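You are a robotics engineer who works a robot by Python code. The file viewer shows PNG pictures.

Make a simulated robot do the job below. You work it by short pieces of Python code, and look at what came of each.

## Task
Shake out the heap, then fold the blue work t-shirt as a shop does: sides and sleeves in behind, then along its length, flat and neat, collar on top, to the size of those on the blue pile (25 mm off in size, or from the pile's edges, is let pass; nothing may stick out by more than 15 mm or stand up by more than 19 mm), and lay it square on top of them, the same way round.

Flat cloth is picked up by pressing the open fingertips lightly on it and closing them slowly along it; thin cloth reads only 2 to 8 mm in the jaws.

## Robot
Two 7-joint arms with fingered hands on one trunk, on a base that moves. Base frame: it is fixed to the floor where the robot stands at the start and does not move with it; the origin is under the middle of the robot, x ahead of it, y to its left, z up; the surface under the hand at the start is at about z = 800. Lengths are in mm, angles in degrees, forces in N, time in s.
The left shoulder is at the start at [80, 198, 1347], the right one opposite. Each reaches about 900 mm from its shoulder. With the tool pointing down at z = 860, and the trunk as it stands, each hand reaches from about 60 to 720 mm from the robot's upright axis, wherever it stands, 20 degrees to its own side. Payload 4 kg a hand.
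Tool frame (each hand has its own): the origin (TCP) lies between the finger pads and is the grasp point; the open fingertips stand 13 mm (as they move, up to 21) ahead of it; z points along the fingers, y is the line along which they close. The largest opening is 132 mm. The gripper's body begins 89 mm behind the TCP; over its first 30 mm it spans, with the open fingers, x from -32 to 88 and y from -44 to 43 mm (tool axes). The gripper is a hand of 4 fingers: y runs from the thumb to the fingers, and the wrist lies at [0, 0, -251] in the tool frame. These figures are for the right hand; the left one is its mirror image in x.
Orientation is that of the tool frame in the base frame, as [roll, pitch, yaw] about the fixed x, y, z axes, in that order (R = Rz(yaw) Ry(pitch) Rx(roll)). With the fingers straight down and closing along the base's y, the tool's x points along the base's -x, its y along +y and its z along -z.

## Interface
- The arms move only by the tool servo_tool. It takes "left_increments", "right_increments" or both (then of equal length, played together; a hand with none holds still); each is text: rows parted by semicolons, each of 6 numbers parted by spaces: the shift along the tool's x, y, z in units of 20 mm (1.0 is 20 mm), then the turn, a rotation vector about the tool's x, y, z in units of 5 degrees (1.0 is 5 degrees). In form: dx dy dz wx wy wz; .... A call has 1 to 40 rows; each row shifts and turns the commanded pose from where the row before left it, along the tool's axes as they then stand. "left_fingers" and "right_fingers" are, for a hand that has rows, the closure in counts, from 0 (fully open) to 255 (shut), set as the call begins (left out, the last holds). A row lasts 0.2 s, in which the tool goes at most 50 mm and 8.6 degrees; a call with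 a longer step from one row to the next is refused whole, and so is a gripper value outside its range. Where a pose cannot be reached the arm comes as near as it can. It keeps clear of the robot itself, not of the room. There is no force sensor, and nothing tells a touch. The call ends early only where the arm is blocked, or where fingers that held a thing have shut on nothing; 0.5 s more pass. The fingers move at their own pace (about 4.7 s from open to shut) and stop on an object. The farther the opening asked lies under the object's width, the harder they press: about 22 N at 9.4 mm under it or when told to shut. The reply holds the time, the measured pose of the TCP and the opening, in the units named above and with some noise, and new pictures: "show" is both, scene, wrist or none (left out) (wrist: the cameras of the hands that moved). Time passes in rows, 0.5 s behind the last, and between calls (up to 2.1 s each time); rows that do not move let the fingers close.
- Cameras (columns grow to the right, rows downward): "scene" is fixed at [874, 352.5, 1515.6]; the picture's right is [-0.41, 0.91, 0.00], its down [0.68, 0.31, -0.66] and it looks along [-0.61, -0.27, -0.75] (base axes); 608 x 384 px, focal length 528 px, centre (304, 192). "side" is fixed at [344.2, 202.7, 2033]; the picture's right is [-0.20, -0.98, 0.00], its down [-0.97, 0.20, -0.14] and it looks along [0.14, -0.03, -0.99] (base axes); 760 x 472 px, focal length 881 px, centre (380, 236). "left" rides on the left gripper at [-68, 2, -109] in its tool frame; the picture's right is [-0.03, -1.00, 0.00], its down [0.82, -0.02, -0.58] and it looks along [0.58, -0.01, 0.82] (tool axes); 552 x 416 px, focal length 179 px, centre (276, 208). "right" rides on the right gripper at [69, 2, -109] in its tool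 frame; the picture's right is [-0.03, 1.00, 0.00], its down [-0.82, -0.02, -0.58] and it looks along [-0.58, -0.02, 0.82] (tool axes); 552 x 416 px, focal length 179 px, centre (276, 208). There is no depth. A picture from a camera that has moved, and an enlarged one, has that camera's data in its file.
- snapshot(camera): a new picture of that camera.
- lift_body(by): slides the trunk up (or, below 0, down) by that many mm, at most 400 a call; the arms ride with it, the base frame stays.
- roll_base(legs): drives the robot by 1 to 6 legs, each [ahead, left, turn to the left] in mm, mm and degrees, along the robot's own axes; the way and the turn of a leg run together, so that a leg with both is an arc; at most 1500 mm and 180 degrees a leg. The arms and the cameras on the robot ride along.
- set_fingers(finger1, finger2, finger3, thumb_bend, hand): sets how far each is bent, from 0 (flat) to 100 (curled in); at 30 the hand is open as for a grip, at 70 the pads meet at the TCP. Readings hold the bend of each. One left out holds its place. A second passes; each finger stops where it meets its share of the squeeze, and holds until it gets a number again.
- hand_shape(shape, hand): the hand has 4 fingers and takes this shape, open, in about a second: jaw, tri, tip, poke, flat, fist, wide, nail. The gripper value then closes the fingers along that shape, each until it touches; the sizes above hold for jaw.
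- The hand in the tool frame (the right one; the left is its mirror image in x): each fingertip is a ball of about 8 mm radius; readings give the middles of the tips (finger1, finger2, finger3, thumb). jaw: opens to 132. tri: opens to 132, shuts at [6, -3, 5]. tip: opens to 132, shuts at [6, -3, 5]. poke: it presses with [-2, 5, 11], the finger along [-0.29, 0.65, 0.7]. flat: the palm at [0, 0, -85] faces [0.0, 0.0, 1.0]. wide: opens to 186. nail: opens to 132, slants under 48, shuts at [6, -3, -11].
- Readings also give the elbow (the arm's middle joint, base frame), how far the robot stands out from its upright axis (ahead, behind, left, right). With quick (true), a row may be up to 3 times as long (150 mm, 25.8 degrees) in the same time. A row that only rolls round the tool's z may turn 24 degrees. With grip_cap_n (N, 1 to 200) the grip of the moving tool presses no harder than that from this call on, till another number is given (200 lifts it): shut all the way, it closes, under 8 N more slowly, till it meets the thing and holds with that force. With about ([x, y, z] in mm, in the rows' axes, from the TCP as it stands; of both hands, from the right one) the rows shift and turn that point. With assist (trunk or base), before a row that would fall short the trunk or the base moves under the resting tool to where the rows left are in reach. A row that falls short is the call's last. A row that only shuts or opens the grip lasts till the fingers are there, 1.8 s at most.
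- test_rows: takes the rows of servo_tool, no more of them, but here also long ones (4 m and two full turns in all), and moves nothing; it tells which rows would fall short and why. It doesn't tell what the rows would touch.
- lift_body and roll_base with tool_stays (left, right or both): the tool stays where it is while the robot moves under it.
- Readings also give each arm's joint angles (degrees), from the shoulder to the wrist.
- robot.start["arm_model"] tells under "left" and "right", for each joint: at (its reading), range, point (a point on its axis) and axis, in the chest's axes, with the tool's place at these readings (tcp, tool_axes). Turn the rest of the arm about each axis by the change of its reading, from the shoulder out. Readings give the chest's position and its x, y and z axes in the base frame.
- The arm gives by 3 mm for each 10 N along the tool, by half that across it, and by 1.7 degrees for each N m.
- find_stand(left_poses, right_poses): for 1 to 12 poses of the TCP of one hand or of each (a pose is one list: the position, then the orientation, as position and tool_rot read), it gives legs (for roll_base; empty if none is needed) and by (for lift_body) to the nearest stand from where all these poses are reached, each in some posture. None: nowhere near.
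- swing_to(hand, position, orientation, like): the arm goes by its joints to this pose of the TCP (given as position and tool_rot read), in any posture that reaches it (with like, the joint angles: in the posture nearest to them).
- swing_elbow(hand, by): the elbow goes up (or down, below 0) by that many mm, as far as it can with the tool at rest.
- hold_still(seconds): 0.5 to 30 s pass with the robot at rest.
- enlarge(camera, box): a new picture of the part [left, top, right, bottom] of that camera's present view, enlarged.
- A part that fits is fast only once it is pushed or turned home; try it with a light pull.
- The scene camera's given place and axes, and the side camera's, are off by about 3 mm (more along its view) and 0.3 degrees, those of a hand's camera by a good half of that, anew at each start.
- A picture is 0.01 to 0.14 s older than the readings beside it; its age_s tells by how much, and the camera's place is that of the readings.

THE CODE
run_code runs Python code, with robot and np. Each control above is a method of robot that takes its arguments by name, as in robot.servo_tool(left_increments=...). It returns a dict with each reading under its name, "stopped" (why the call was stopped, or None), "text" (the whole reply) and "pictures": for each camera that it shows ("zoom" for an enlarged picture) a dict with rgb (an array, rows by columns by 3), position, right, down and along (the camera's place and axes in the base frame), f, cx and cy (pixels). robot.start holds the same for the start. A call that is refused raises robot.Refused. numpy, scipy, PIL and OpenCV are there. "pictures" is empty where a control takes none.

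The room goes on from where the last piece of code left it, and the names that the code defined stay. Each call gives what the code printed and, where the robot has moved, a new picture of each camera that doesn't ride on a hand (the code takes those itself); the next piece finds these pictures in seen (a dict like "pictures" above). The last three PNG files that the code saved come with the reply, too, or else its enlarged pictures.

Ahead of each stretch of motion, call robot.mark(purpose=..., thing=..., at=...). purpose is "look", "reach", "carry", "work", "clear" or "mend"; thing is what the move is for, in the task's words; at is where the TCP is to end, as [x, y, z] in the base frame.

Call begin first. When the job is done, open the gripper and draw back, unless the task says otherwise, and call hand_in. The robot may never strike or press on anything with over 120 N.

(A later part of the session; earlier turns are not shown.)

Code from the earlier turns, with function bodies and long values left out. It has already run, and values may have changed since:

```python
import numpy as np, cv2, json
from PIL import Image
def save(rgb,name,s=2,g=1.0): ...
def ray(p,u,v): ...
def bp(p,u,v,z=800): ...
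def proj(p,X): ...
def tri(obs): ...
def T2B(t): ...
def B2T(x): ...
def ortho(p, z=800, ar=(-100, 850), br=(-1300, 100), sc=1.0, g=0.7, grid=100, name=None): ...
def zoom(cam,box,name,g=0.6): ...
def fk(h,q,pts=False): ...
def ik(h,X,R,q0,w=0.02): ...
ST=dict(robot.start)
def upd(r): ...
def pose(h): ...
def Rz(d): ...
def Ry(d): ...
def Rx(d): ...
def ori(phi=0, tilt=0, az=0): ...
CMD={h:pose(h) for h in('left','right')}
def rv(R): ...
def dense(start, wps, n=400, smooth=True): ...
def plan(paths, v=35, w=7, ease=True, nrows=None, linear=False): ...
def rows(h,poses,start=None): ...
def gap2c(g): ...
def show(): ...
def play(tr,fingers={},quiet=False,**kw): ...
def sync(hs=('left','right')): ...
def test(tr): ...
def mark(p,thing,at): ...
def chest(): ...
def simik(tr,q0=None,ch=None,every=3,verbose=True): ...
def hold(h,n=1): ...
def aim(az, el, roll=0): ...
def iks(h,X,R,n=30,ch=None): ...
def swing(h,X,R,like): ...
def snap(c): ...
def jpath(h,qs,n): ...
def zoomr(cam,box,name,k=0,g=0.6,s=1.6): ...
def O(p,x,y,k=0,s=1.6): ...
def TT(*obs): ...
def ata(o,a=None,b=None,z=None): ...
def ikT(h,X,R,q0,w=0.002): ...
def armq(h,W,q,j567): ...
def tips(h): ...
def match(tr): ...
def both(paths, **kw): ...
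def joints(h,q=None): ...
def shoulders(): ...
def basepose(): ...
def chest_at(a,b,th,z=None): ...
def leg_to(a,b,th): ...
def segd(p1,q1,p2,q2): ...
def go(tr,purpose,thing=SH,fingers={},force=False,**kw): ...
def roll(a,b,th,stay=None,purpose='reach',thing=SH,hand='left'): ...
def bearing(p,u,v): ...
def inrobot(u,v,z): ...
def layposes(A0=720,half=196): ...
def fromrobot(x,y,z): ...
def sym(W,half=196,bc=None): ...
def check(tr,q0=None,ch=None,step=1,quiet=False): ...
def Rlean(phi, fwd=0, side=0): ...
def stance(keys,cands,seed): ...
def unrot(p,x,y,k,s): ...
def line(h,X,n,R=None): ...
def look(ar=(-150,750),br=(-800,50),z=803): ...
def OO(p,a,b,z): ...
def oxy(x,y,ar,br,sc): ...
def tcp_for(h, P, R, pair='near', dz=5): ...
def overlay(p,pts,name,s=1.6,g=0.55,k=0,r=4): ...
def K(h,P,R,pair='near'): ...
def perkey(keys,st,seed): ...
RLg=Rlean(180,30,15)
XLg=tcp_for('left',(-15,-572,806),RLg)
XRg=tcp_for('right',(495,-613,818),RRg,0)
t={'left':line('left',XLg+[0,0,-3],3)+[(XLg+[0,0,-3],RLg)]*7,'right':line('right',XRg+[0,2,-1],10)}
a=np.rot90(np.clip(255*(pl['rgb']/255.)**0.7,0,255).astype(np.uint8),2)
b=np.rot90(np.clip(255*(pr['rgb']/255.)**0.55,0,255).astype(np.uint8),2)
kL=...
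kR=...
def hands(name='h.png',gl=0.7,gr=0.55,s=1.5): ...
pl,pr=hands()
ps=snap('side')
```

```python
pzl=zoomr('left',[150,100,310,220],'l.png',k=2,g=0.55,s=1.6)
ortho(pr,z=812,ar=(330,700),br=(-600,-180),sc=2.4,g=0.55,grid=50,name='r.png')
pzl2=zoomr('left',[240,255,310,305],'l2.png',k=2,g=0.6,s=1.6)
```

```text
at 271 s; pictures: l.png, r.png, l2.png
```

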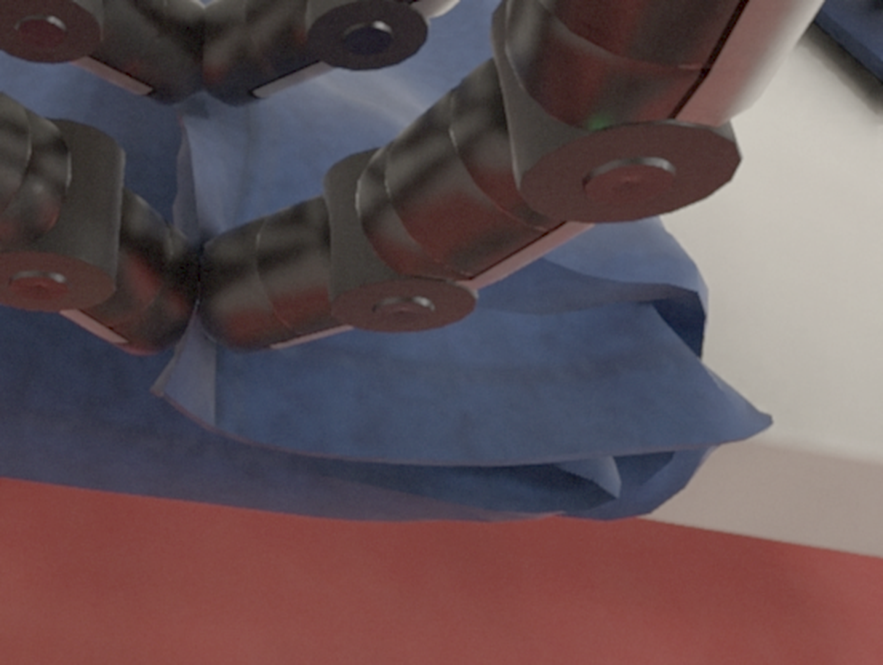

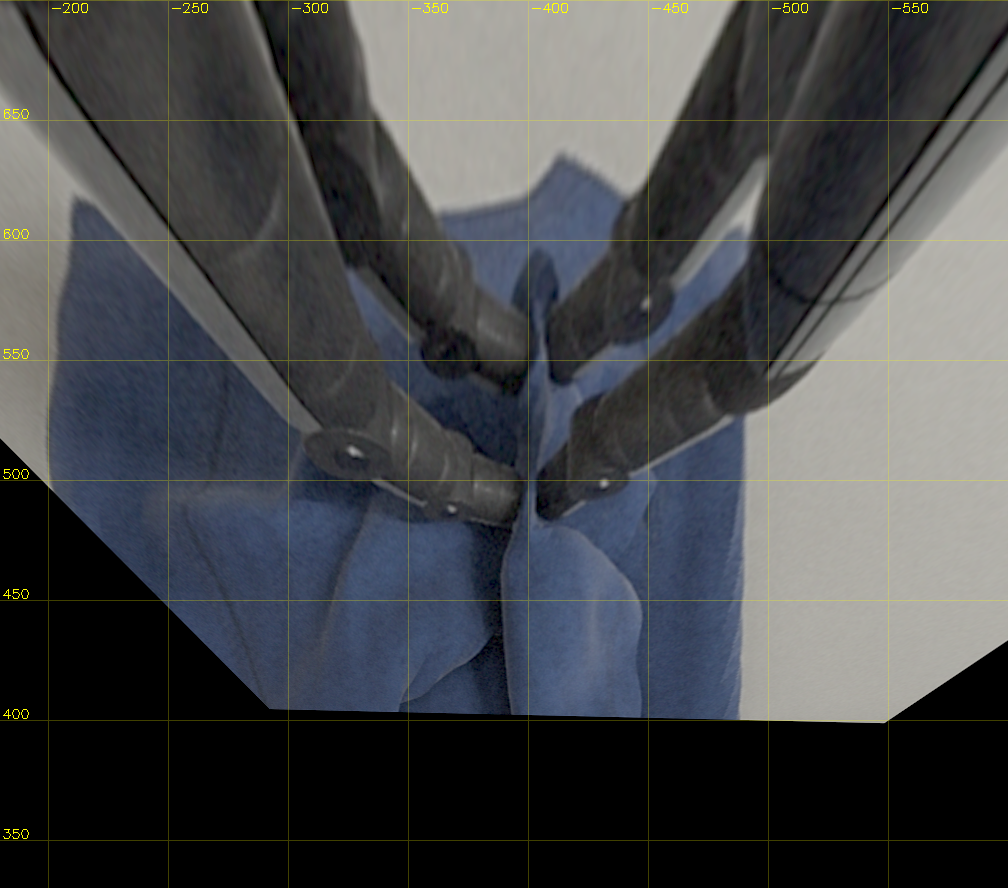

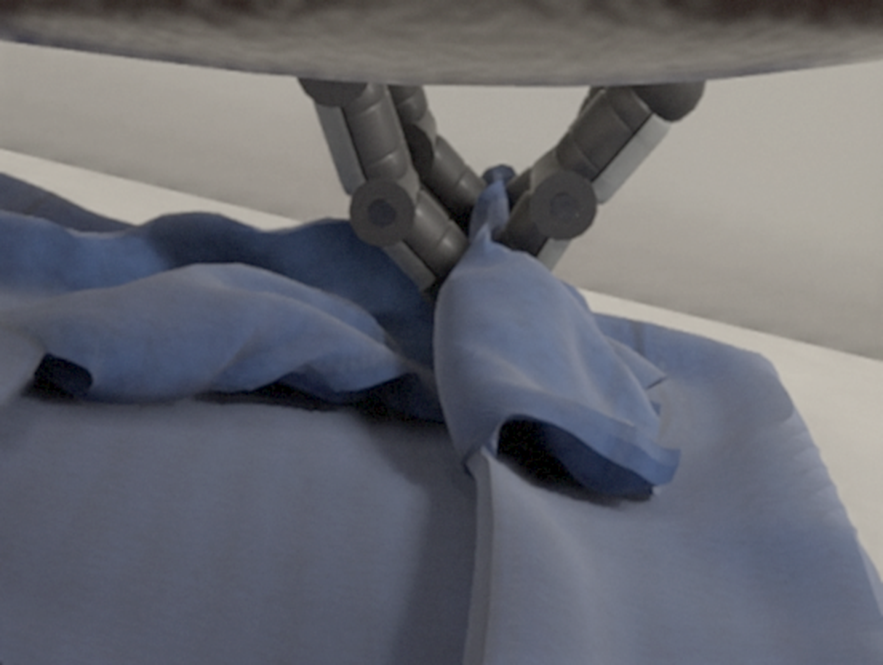

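```python
RL2=Rlean(180,24,-12);RR2=Rlean(0,12,-6)
tr=plan({'left':[K('left',(-26,-404,817),RL2)],'right':[K('right',(495,-400,830),RR2,0)]},v=7,w=4,ease=False)
r=go(tr,'work')
tr={'left':line('left',CMD['left'][0]+[-2,8,6],6),'right':line('right',CMD['right'][0]+[0,18,3],6,Rlean(0,12,2))}
r=go(tr,'clear',fingers={'left':gap2c(34),'right':gap2c(34)})
tr=plan({'left':[((-16,-380,848),Rlean(180,22,-6)),((-14,-372,862),Rlean(180,20,-3)),((-10,-360,890),Rlean(180,16,0))],
 'right':[((492,-345,842),Rlean(0,16,4)),((490,-325,858),Rlean(0,20,4)),((490,-345,915),Rlean(0,22,4))]},v=16,w=5)
r=go(tr,'clear')
pl,pr=hands()
ps=snap('side');ortho(ps,z=808,ar=(-100,700),br=(-800,-150),sc=1.4,g=0.5,grid=50,name='o.png')
pzl2=zoomr('left',[200,255,310,310],'l2.png',k=2,g=0.6,s=1.6)
```

```text
left end q [ -29.  -24.   40.   83.   55. -103.  -90.] {'err': 0, 'j2': -24, 'marg': 60, 'wb': -353, 'zmin': 10000, 'body': 246}
right end q [ 29.  41.  17.  23.  14. -89. -26.] {'err': 0, 'j2': 40, 'marg': 73, 'wb': -367, 'zmin': 1079, 'body': 347}
arms apart 367 OK
t 272.0 rows 2
left [ -12.1 -400.3  828.5] err [-0.5  1.3 -0.1] 0.3 deg gap 0.0 q [-29.7, -24.0, 39.7, 83.3, 54.8, -102.9, -89.6]
right [ 493.6 -398.9  834.5] err [-0.3  0.6 -0.4] 0.3 deg gap 0.0 q [28.7, 40.6, 18.0, 22.7, 13.9, -89.7, -25.5]
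left end q [ -28.  -24.   40.   83.   56. -105.  -90.] {'err': 0, 'j2': -24, 'marg': 59, 'wb': -346, 'zmin': 10000, 'body': 244}
right end q [ 30.  36.  22.  27.  20. -87. -29.] {'err': 0, 'j2': 36, 'marg': 75, 'wb': -376, 'zmin': 1080, 'body': 339}
arms apart 374 OK
t 273.9 rows 6
left [ -13.8 -392.3  834.7] err [-0.2  1.3  0.1] 0.2 deg gap 35.6 q [-28.3, -23.8, 40.6, 83.1, 56.0, -104.8, -89.5]
right [ 493.8 -380.7  838.3] err [-0.2  0.8  0.4] 0.3 deg gap 33.8 q [30.1, 34.8, 22.9, 27.0, 20.2, -87.5, -28.4]
left end q [ -33.  -22.   49.   83.   49. -119.  -79.] {'err': 0, 'j2': -24, 'marg': 45, 'wb': -347, 'zmin': 1132, 'body': 244}
right end q [ 25.  24.  35.  38.  17. -94. -21.] {'err': 0, 'j2': 24, 'marg': 70, 'wb': -325, 'zmin': 1083, 'body': 310}
arms apart 305 OK
t 276.2 rows 10
left [ -10.4 -358.5  889.7] err [-0.4  1.5 -0.3] 0.3 deg gap 35.6 q [-33.6, -22.1, 49.3, 83.7, 48.7, -119.2, -78.5]
right [ 489.9 -344.1  915.5] err [-0.1  0.9  0.5] 0.2 deg gap 34.2 q [24.9, 23.5, 36.5, 38.8, 17.4, -94.6, -20.8]
at 276 s; pictures: scene, side, h.png, o.png, l2.png
```

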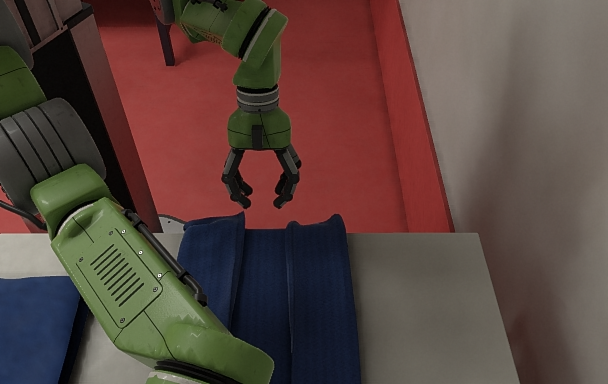

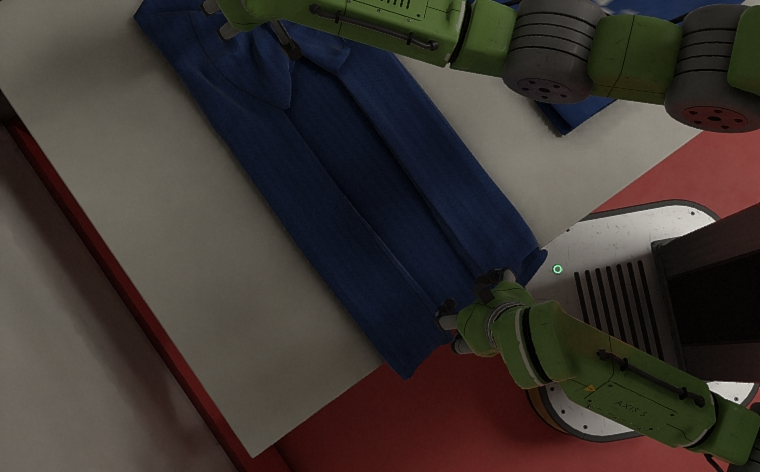

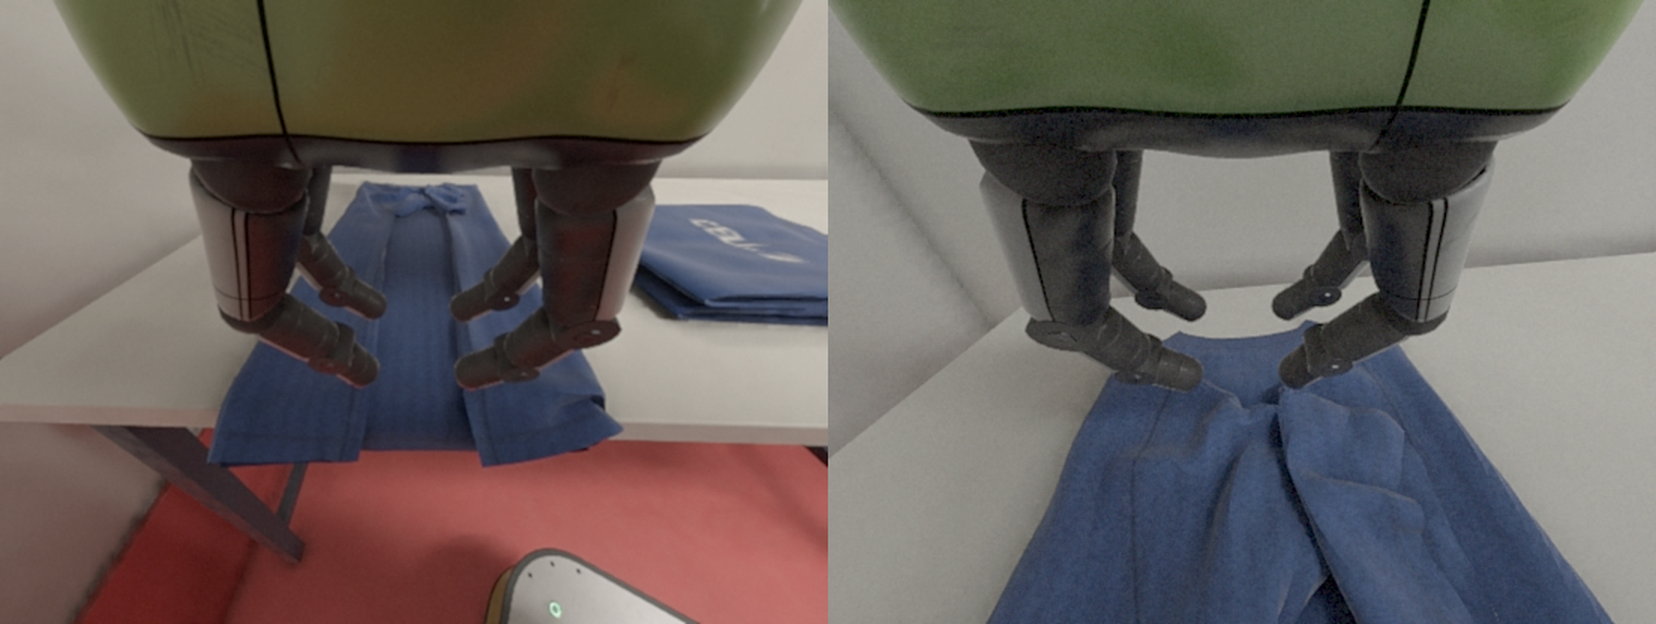

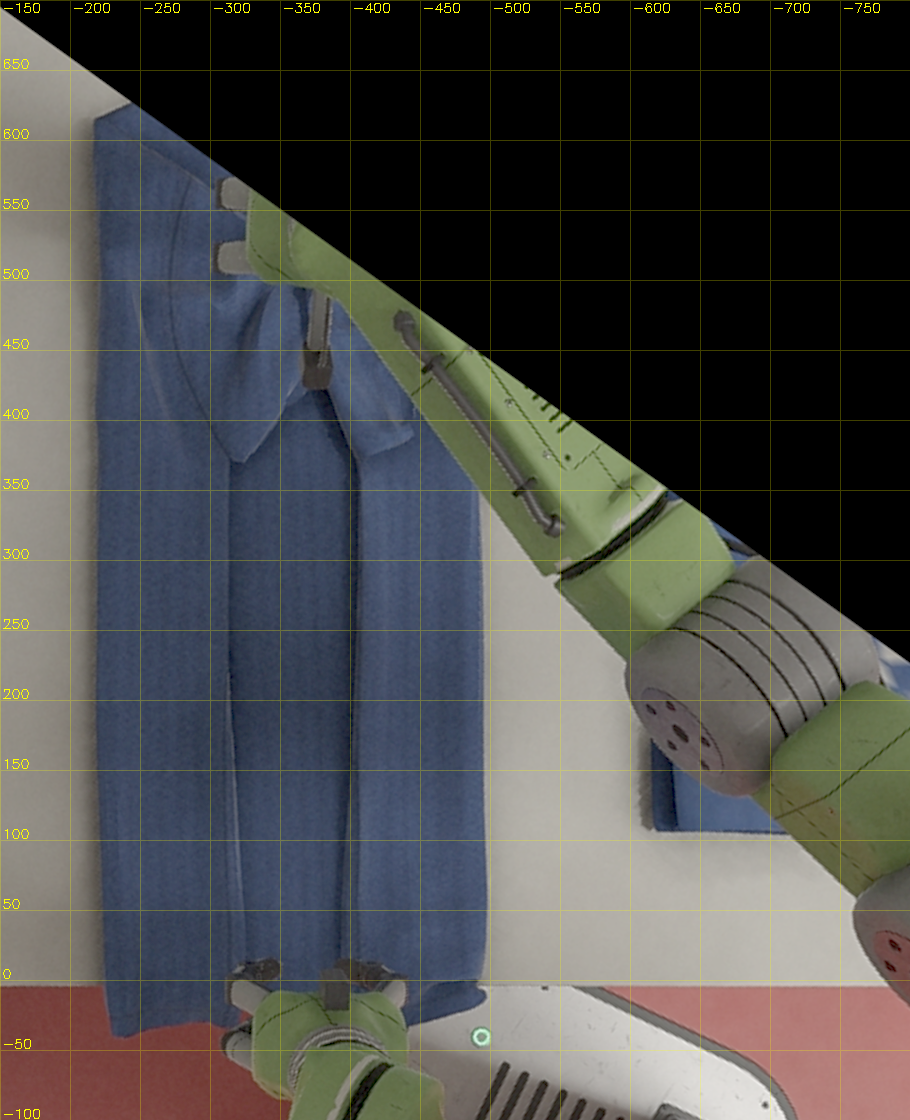

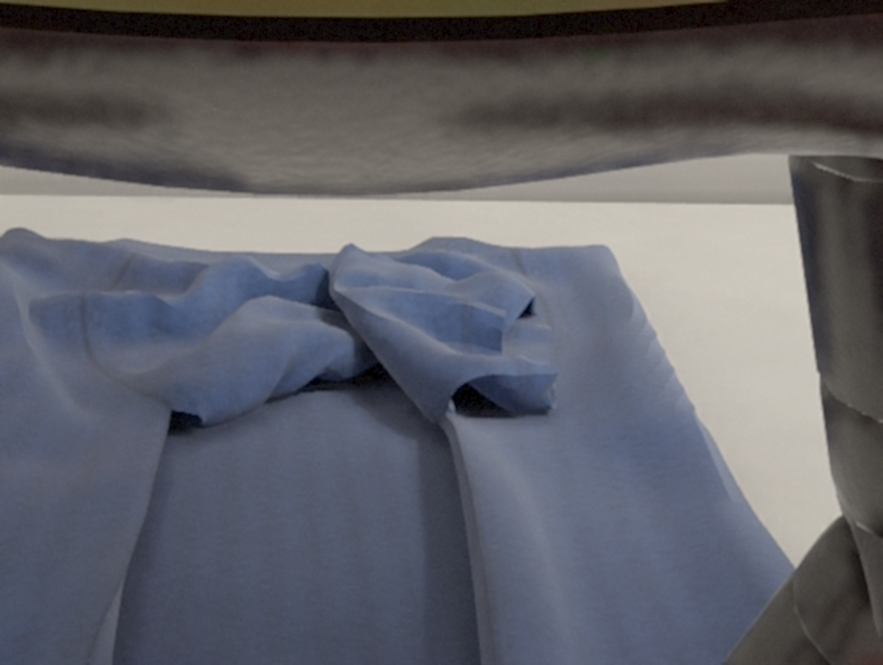

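```python
pzr=zoomr('right',[150,0,370,200],'r0.png',k=2,g=0.5,s=1.8)
ortho(pzr,z=825,ar=(350,640),br=(-520,-260),sc=3.5,g=0.5,grid=20,name='r.png')
print(B2T(pzr['position']),B2T(pzl2['position']))
```

```text
[ 385.9 -348.3  990.7] [-106.7 -361.2  976.4]
at 276 s; pictures: r0.png, r.png
```

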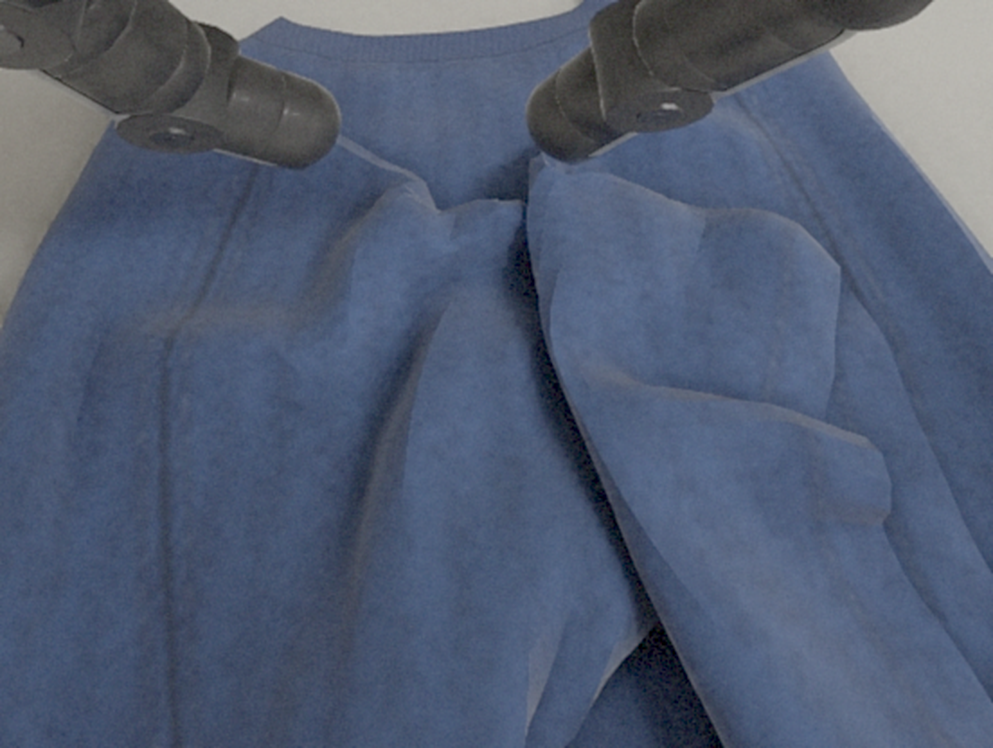

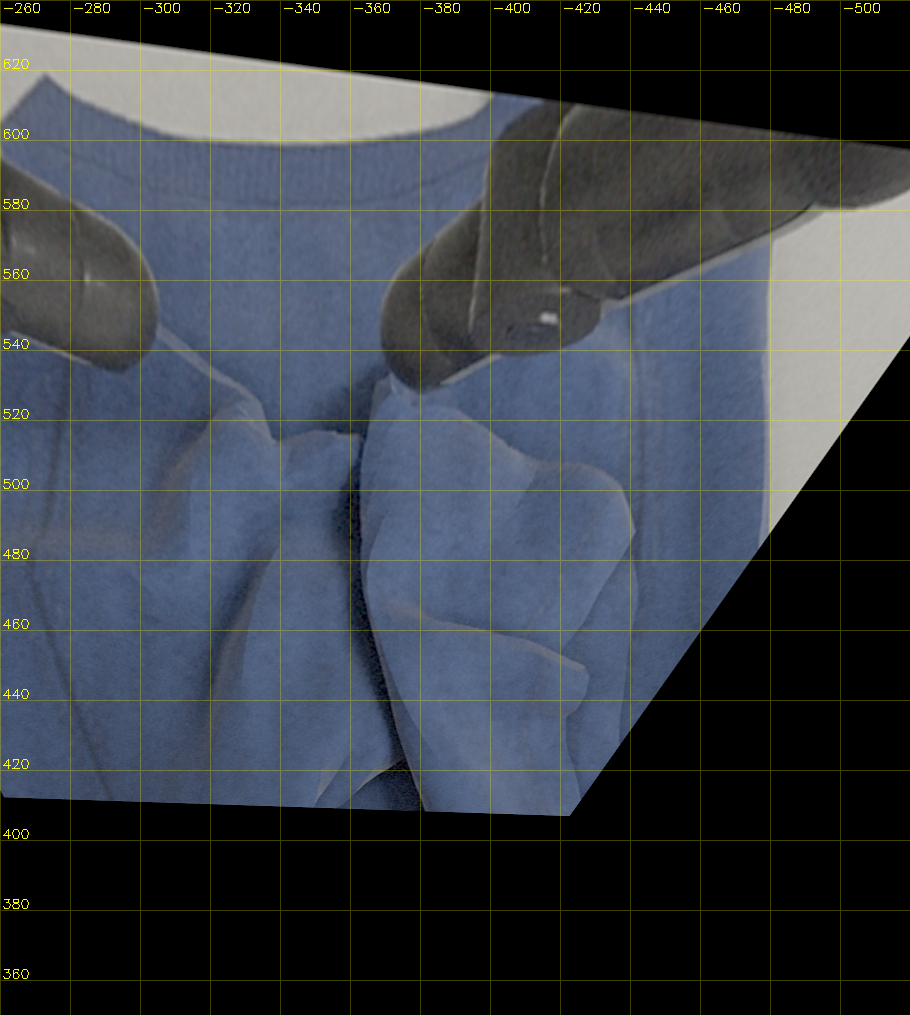

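```python
print('top corner',TT(O(pzr,838,267,2,1.8),O(pzl2,534,293,2,1.6)))
print('wave',TT(O(pzr,870,443,2,1.8),O(pzl2,503,309,2,1.6)))
print('crest',TT(O(pzr,540,160,2,1.8),O(pzl2,348,245,2,1.6)))
print('lower layer',TT(O(pzr,890,340,2,1.8),O(pzl2,548,320,2,1.6)))
print('left peak',TT(O(pzr,405,185,2,1.8),O(pzl2,240,257,2,1.6)))
print('collar L',TT(O(pzr,281,18,2,1.8),O(pzl2,120,240,2,1.6)))
for nm,x,y,a in [('lowcorner',555,375,385),('flap top',600,340,470),('shoulderR',605,247,605),('crest2',335,290,470)]:
    print(nm,ata(O(pzl2,x,y,2,1.6),a=a))
```

```text
top corner (array([ 491.3, -445.8,  821.5]), [[-5.7, 2.0], [4.0, -2.1]])
wave (array([ 448.7, -429. ,  827. ]), [[-7.4, 1.7], [4.3, -1.9]])
crest (array([ 525.6, -372.6,  831. ]), [[-5.6, 1.0], [4.7, -0.6]])
lower layer (array([ 474.2, -450.4,  816.4]), [[-5.0, 1.5], [3.2, -1.7]])
left peak (array([ 522.5, -330. ,  827.3]), [[-3.3, 0.0], [2.8, 0.4]])
collar L (array([ 643.1, -266.5,  806.2]), [[-2.2, -0.5], [2.3, 1.1]])
lowcorner [ 385.  -442.7  824.5]
flap top [ 470.  -472.3  811.6]
shoulderR [ 605.  -494.7  813.8]
crest2 [ 470.  -370.1  828.4]
at 276 s; pictures: none, as the robot has not moved
```

```python
SR='right sleeve of the blue work t-shirt'
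Rq=Rlean(0,25,10)
X0=tcp_for('right',(483,-438,819),Rq);X1=tcp_for('right',(483,-429,816.5),Rq)
r=go(plan({'right':[((492,-415,885),Rlean(0,24,8)),(X0+[0,-3,25],Rq),(X0,Rq)]},v=20,w=5),'reach',thing=SR)
pzr=zoomr('right',[190,60,360,240],'r0.png',k=2,g=0.5,s=1.4)
r=go({'right':line('right',X1,8)},'reach',thing=SR,fingers={'right':255})
R2=Rlean(0,25,6)
r=go(plan({'right':[K('right',(484,-415,856),R2)]},v=14,w=5,ease=False),'work',thing=SR)
pzr=zoomr('right',[150,0,400,240],'r1.png',k=2,g=0.5,s=1.6)
pzl2=zoomr('left',[200,255,310,310],'l2.png',k=2,g=0.6,s=1.6)
```

```text
right end q [ 35.   8.  35.  50.  18. -78. -36.] {'err': 0, 'j2': 6, 'marg': 70, 'wb': -350, 'zmin': 1055, 'body': 264}
arms apart 305 OK
t 278.7 rows 10
left [ -10.3 -358.6  889.7] err [-0.3  1.4 -0.3] 0.3 deg gap 35.6 q [-33.6, -22.1, 49.3, 83.7, 48.7, -119.2, -78.5]
right [ 496.8 -439.1  831.5] err [-0.4  1.   0.5] 0.4 deg gap 34.2 q [35.6, 7.2, 35.8, 49.5, 17.9, -78.2, -36.0]
right end q [ 34.   9.  35.  48.  17. -77. -35.] {'err': 0, 'j2': 8, 'marg': 72, 'wb': -431, 'zmin': 1053, 'body': 268}
arms apart 321 OK
t 280.8 rows 8
left [ -10.4 -358.5  889.7] err [-0.4  1.5 -0.3] 0.3 deg gap 35.6 q [-33.6, -22.1, 49.3, 83.6, 48.7, -119.2, -78.5]
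right [ 497.5 -429.8  829.6] err [0.3 1.3 1.1] 0.4 deg gap 0.0 q [34.7, 8.8, 34.8, 48.2, 17.1, -77.4, -35.2]
right end q [ 31.  11.  38.  47.  16. -86. -30.] {'err': 0, 'j2': 9, 'marg': 73, 'wb': -416, 'zmin': 1063, 'body': 273}
arms apart 316 OK
t 282.1 rows 4
left [ -10.3 -358.3  889.5] err [-0.3  1.7 -0.5] 0.3 deg gap 35.6 q [-33.6, -22.1, 49.3, 83.7, 48.7, -119.2, -78.5]
right [ 498.  -414.9  868.5] err [-0.2  1.4  0.4] 0.4 deg gap 0.0 q [31.4, 10.7, 38.5, 47.4, 15.6, -86.2, -29.3]
at 283 s; pictures: scene, side, r0.png, r1.png, l2.png
```

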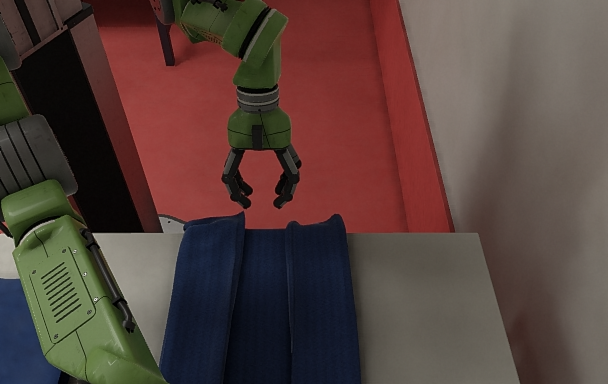

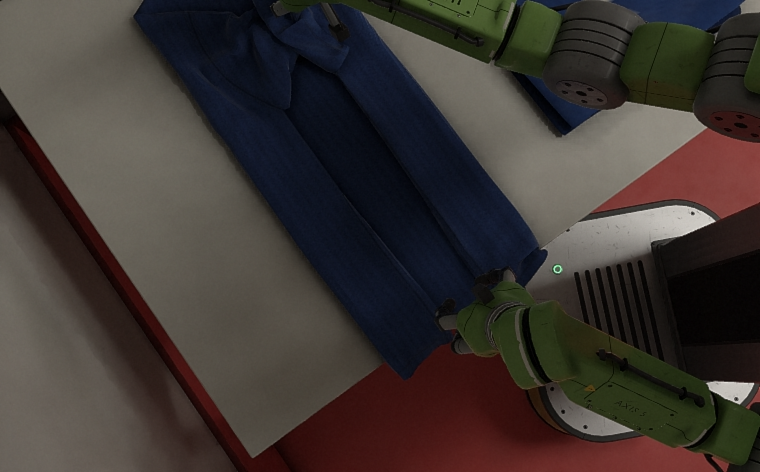

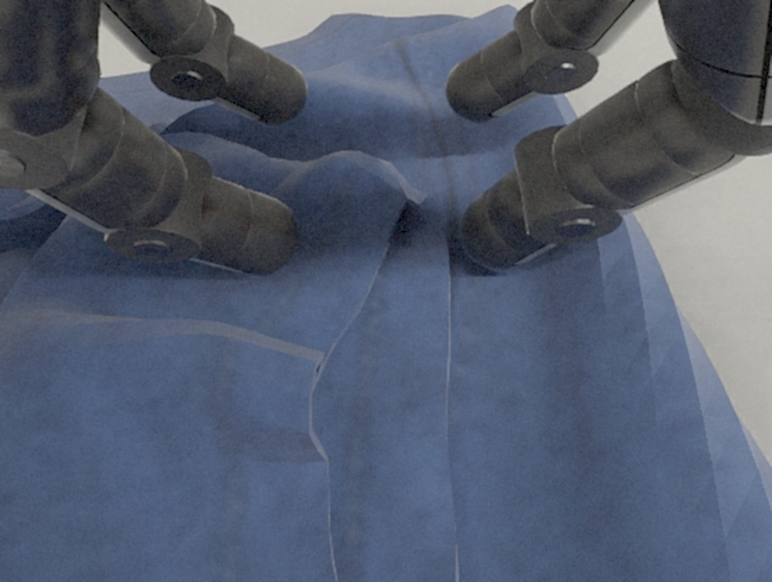

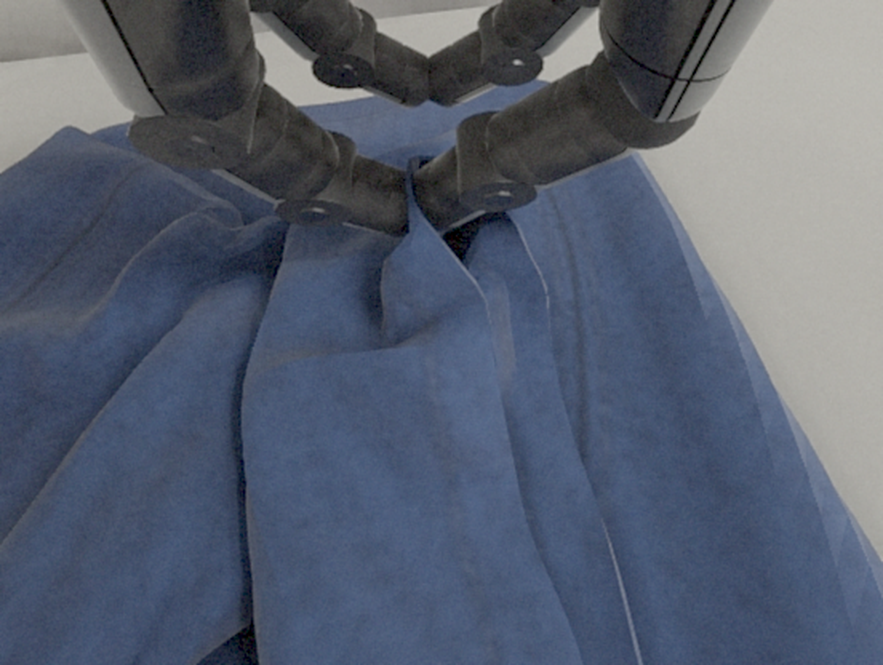

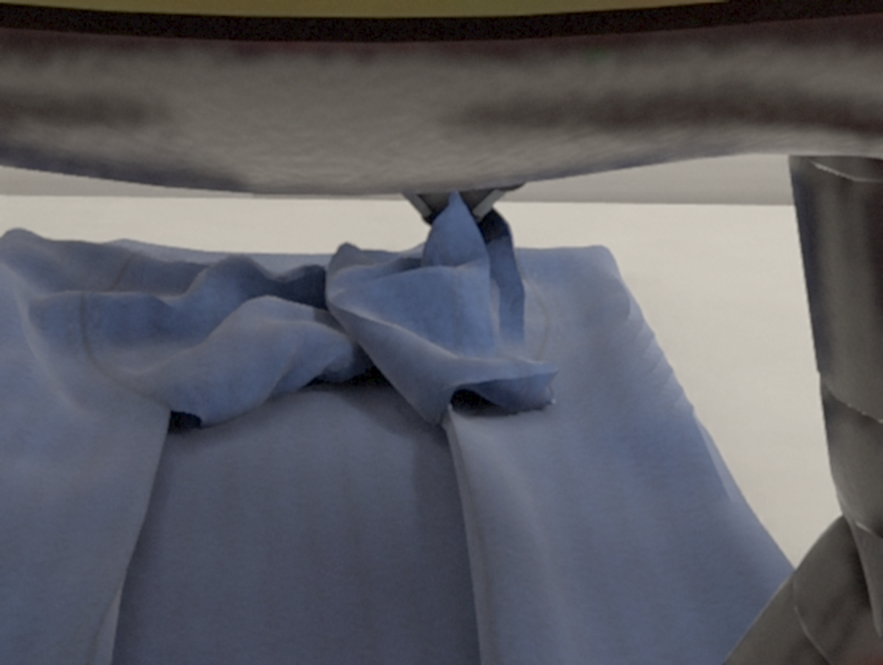

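```python
kR=[K('right',(482,-378,882),Rlean(-4,26,2)),K('right',(476,-335,872),Rlean(-8,28,-3)),K('right',(470,-303,846),Rlean(-12,30,-6))]
r=go(plan({'right':kR},v=18,w=5),'work',thing=SR)
if r:
    pzr=zoomr('right',[100,0,400,240],'r1.png',k=2,g=0.5,s=1.6)
    pzl2=zoomr('left',[200,255,310,310],'l2.png',k=2,g=0.6,s=1.6)
    pz=robot.enlarge(camera='side',box=[120,0,420,200])['pictures']['zoom']
    ortho(pz,z=815,ar=(300,650),br=(-520,-190),sc=3.0,g=0.5,grid=50,name='o.png')
```

```text
right end q [ 16.  41.  16.  25.  -6. -80.  -1.] {'err': 0, 'j2': 11, 'marg': 74, 'wb': -283, 'zmin': 1076, 'body': 278}
arms apart 278 OK
t 285.3 rows 10
left [ -10.4 -358.5  889.6] err [-0.4  1.5 -0.4] 0.3 deg gap 35.6 q [-33.7, -22.2, 49.4, 83.8, 48.6, -119.2, -78.5]
right [ 483.  -303.2  859.2] err [ 0.2  2.1 -0.3] 0.3 deg gap 0.0 q [16.0, 40.8, 16.5, 24.3, -5.7, -79.6, -0.5]
at 286 s; pictures: scene, side, r1.png, l2.png, o.png
```

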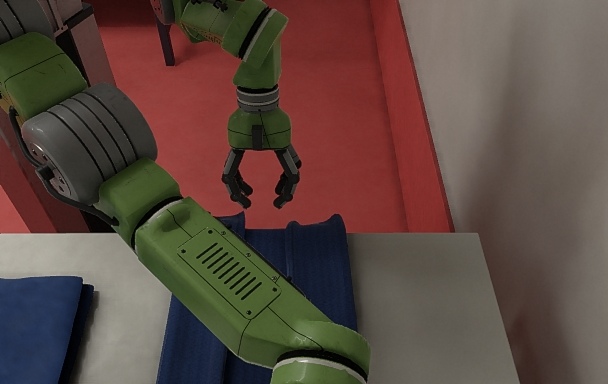

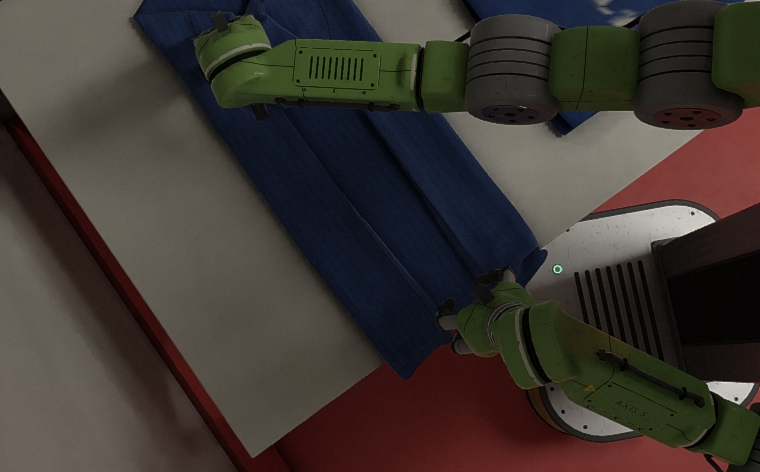

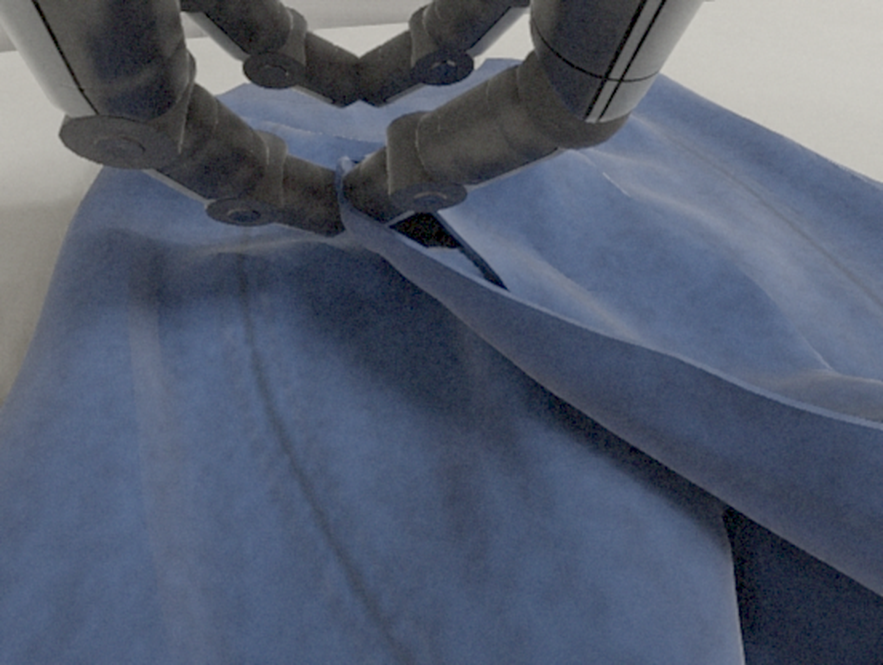

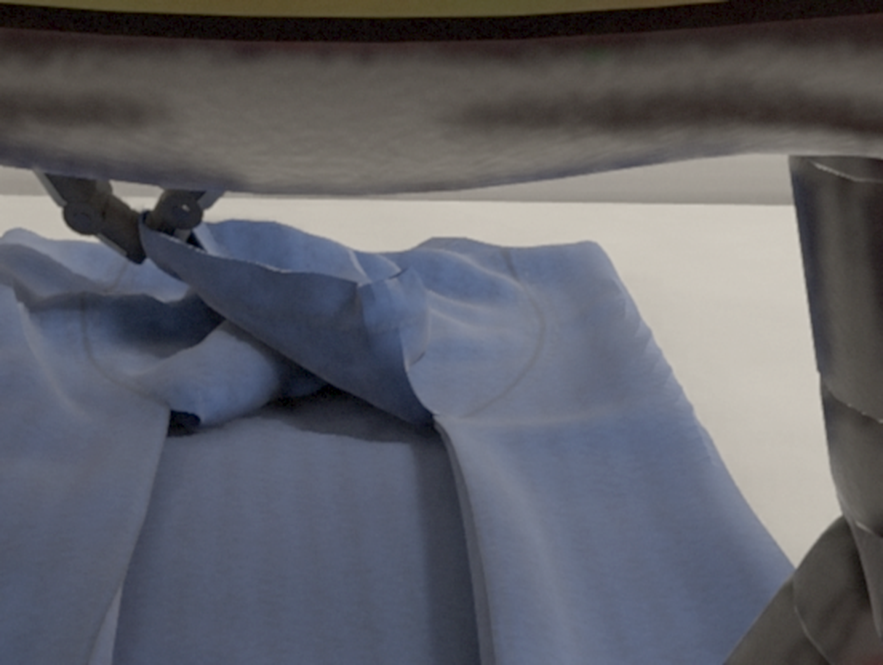

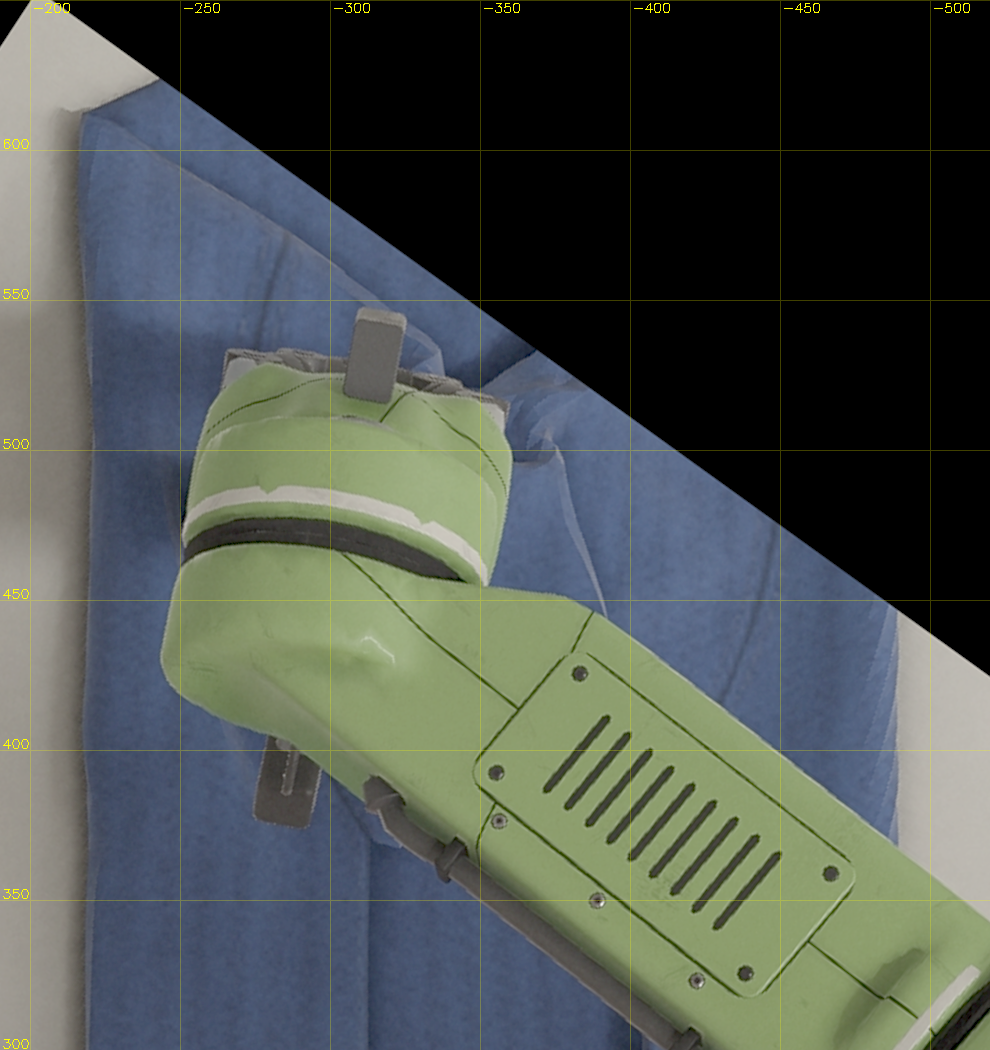

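```python
R3=Rlean(-14,28,-10)
r=go(plan({'right':[K('right',(474,-306,827),R3)]},v=8,w=4,ease=False),'work',thing=SR)
r=go({'right':line('right',CMD['right'][0]+[2,10,7],6,Rlean(-14,28,-6))},'clear',thing=SR,fingers={'right':gap2c(34)})
r=go(plan({'right':[((488,-290,872),Rlean(-10,28,-2)),((480,-345,900),Rlean(-4,26,3))]},v=18,w=5),'clear',thing=SR)
pzr=zoomr('right',[100,0,400,240],'r1.png',k=2,g=0.5,s=1.6)
pzl2=zoomr('left',[200,255,310,310],'l2.png',k=2,g=0.6,s=1.6)
pz=robot.enlarge(camera='side',box=[120,0,420,200])['pictures']['zoom']
ortho(pz,z=815,ar=(300,650),br=(-520,-190),sc=3.0,g=0.5,grid=50,name='o.png')
```

```text
right end q [ 16.  64. -12.  19. -11. -72.   3.] {'err': 2, 'j2': 46, 'marg': 86, 'wb': -272, 'zmin': 1060, 'body': 350}
arms apart 281 NOT OK
right hand would fall short: row 3 (row 3: the arm is stretched; short by 4.0 mm and 1.0 degrees; the last pose is in reach with the trunk moved by -150.0 mm; with assist the robot looks for a place from which the rows are in reach)
NOT RUN
right end q [ 16.  48.  12.  20.  -4. -79.   1.] {'err': 0, 'j2': 42, 'marg': 85, 'wb': -272, 'zmin': 1078, 'body': 343}
arms apart 279 OK
t 287.7 rows 6
left [ -10.4 -358.4  889.6] err [-0.4  1.6 -0.4] 0.3 deg gap 35.6 q [-33.7, -22.2, 49.4, 83.8, 48.7, -119.2, -78.5]
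right [ 485.1 -293.   866.5] err [0.4 2.3 0. ] 0.4 deg gap 33.8 q [16.1, 47.2, 12.4, 20.5, -4.4, -79.1, 1.0]
right end q [ 22.  19.  37.  41.  11. -91. -15.] {'err': 0, 'j2': 19, 'marg': 73, 'wb': -274, 'zmin': 1089, 'body': 297}
arms apart 284 OK
t 289.9 rows 7
left [ -10.4 -358.5  889.7] err [-0.4  1.5 -0.3] 0.3 deg gap 35.6 q [-33.6, -22.1, 49.3, 83.7, 48.7, -119.2, -78.5]
right [ 479.8 -343.   899.8] err [-0.2  2.  -0.2] 0.3 deg gap 33.8 q [22.5, 18.9, 38.7, 39.1, 11.1, -90.1, -15.7]
at 290 s; pictures: scene, side, r1.png, l2.png, o.png
```

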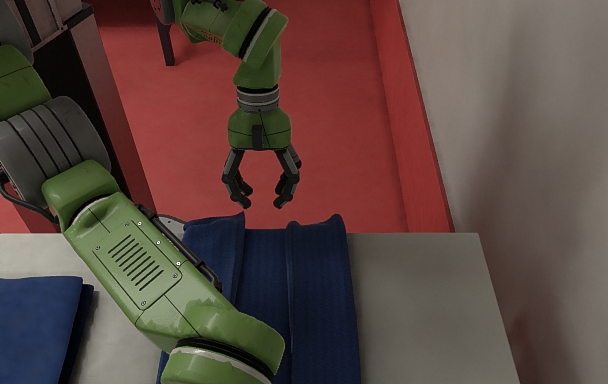

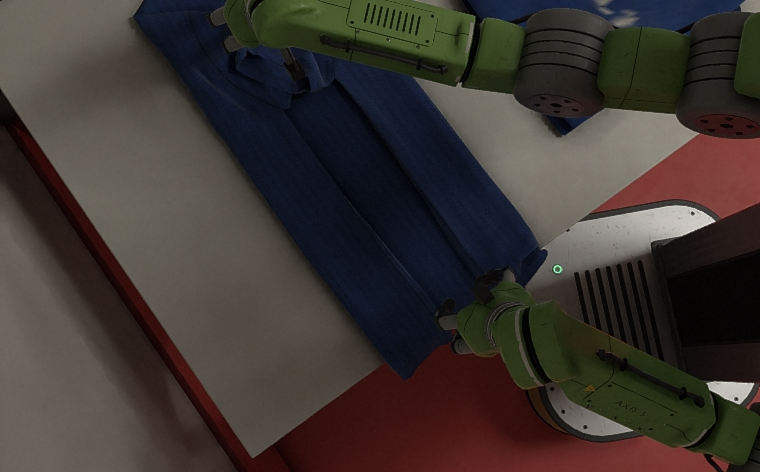

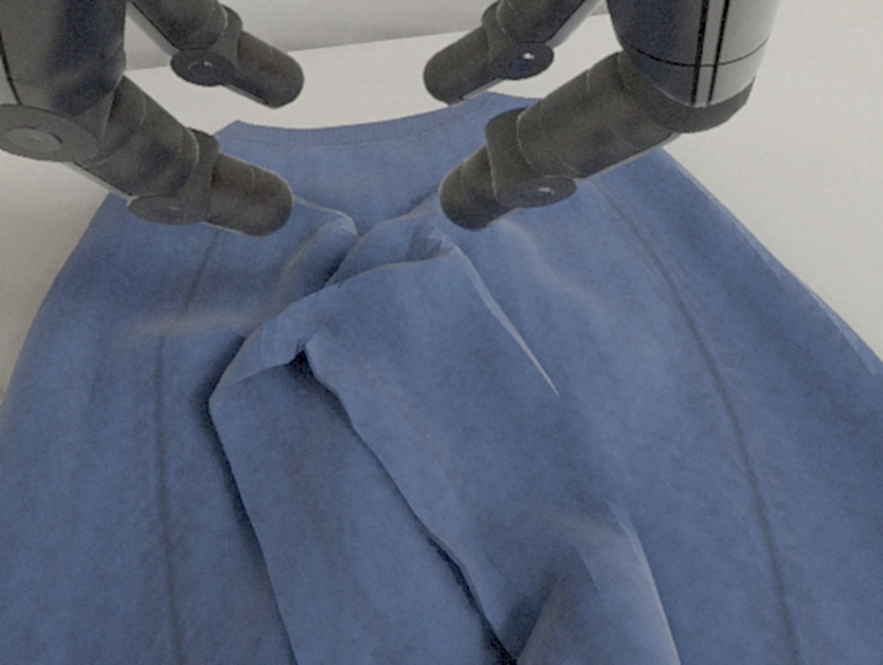

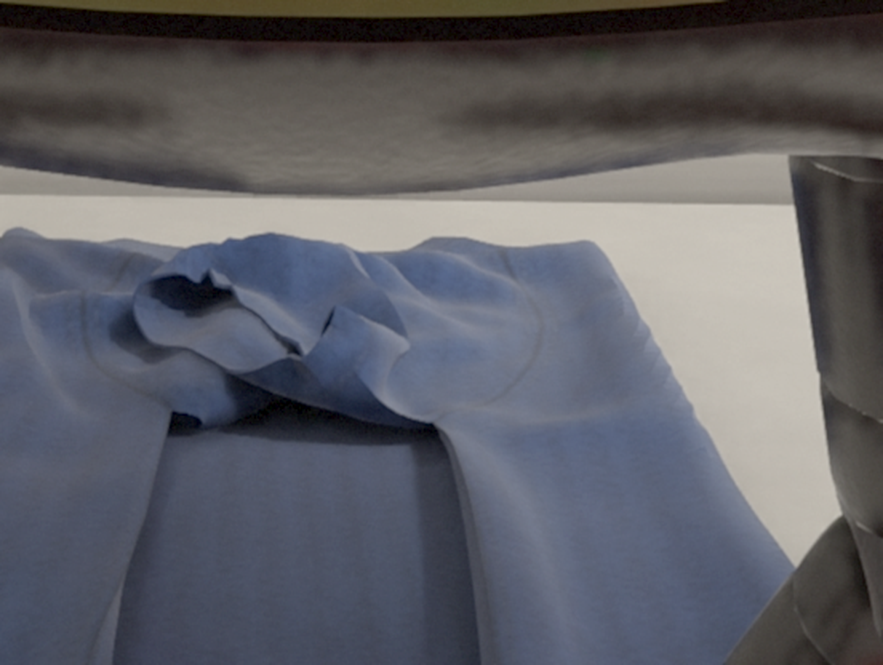

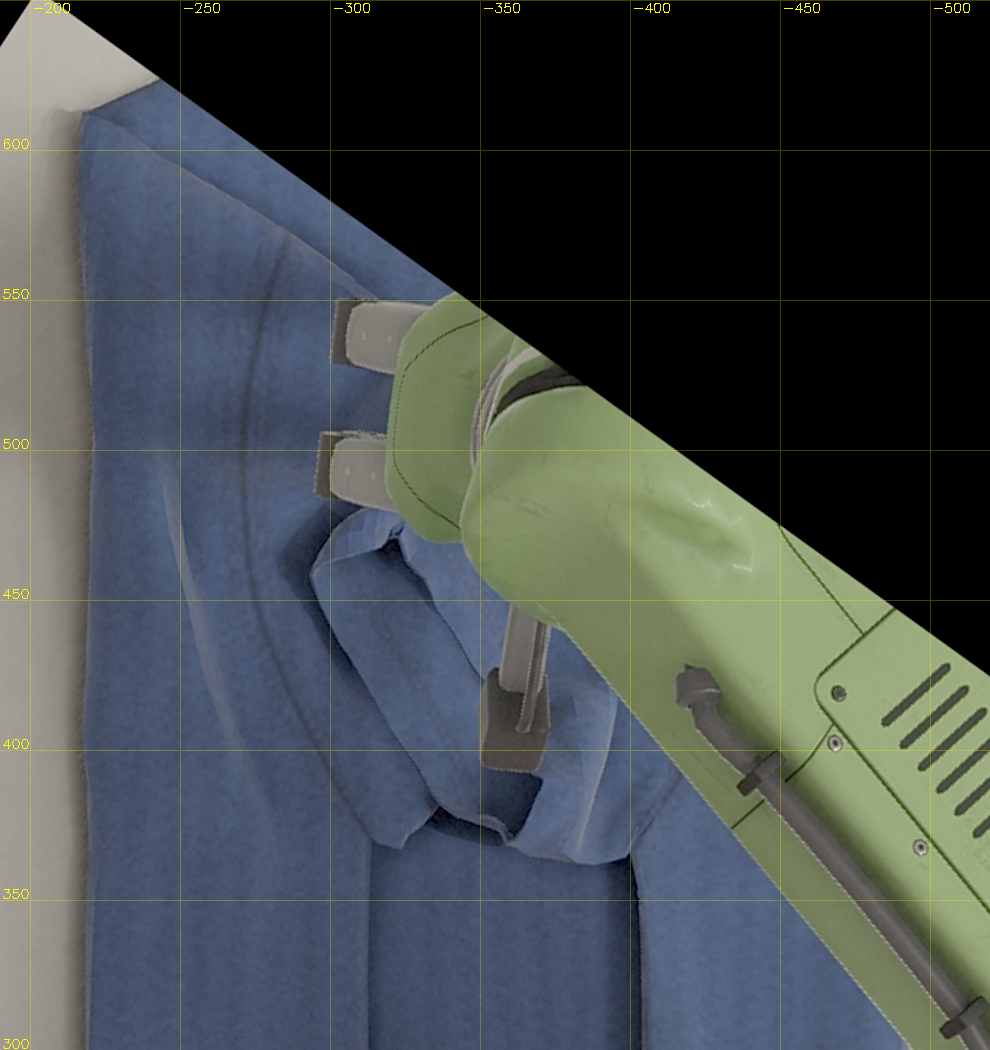

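```python
ps=snap('side');psc=snap('scene')
a0,b0,t0=basepose()
def rob(X): return Rz(-t0)@(np.array(X)-[a0,b0,0])
def unrob(x): return Rz(t0)@np.array(x,float)+[a0,b0,0]
im=np.clip(255*(ps['rgb']/255.)**0.5,0,255).astype(np.uint8);s=2.5
im=cv2.resize(im,None,fx=s,fy=s,interpolation=cv2.INTER_CUBIC)
Image.fromarray(im[int(170*s):,int(480*s):]).save('b.png')
save(psc['rgb'][:260,:260],'c.png',3,0.5)
print(ST['stands out'])
```

```text
[680.0, 280.0, 310.0, 530.0]
at 290 s; pictures: b.png, c.png
```

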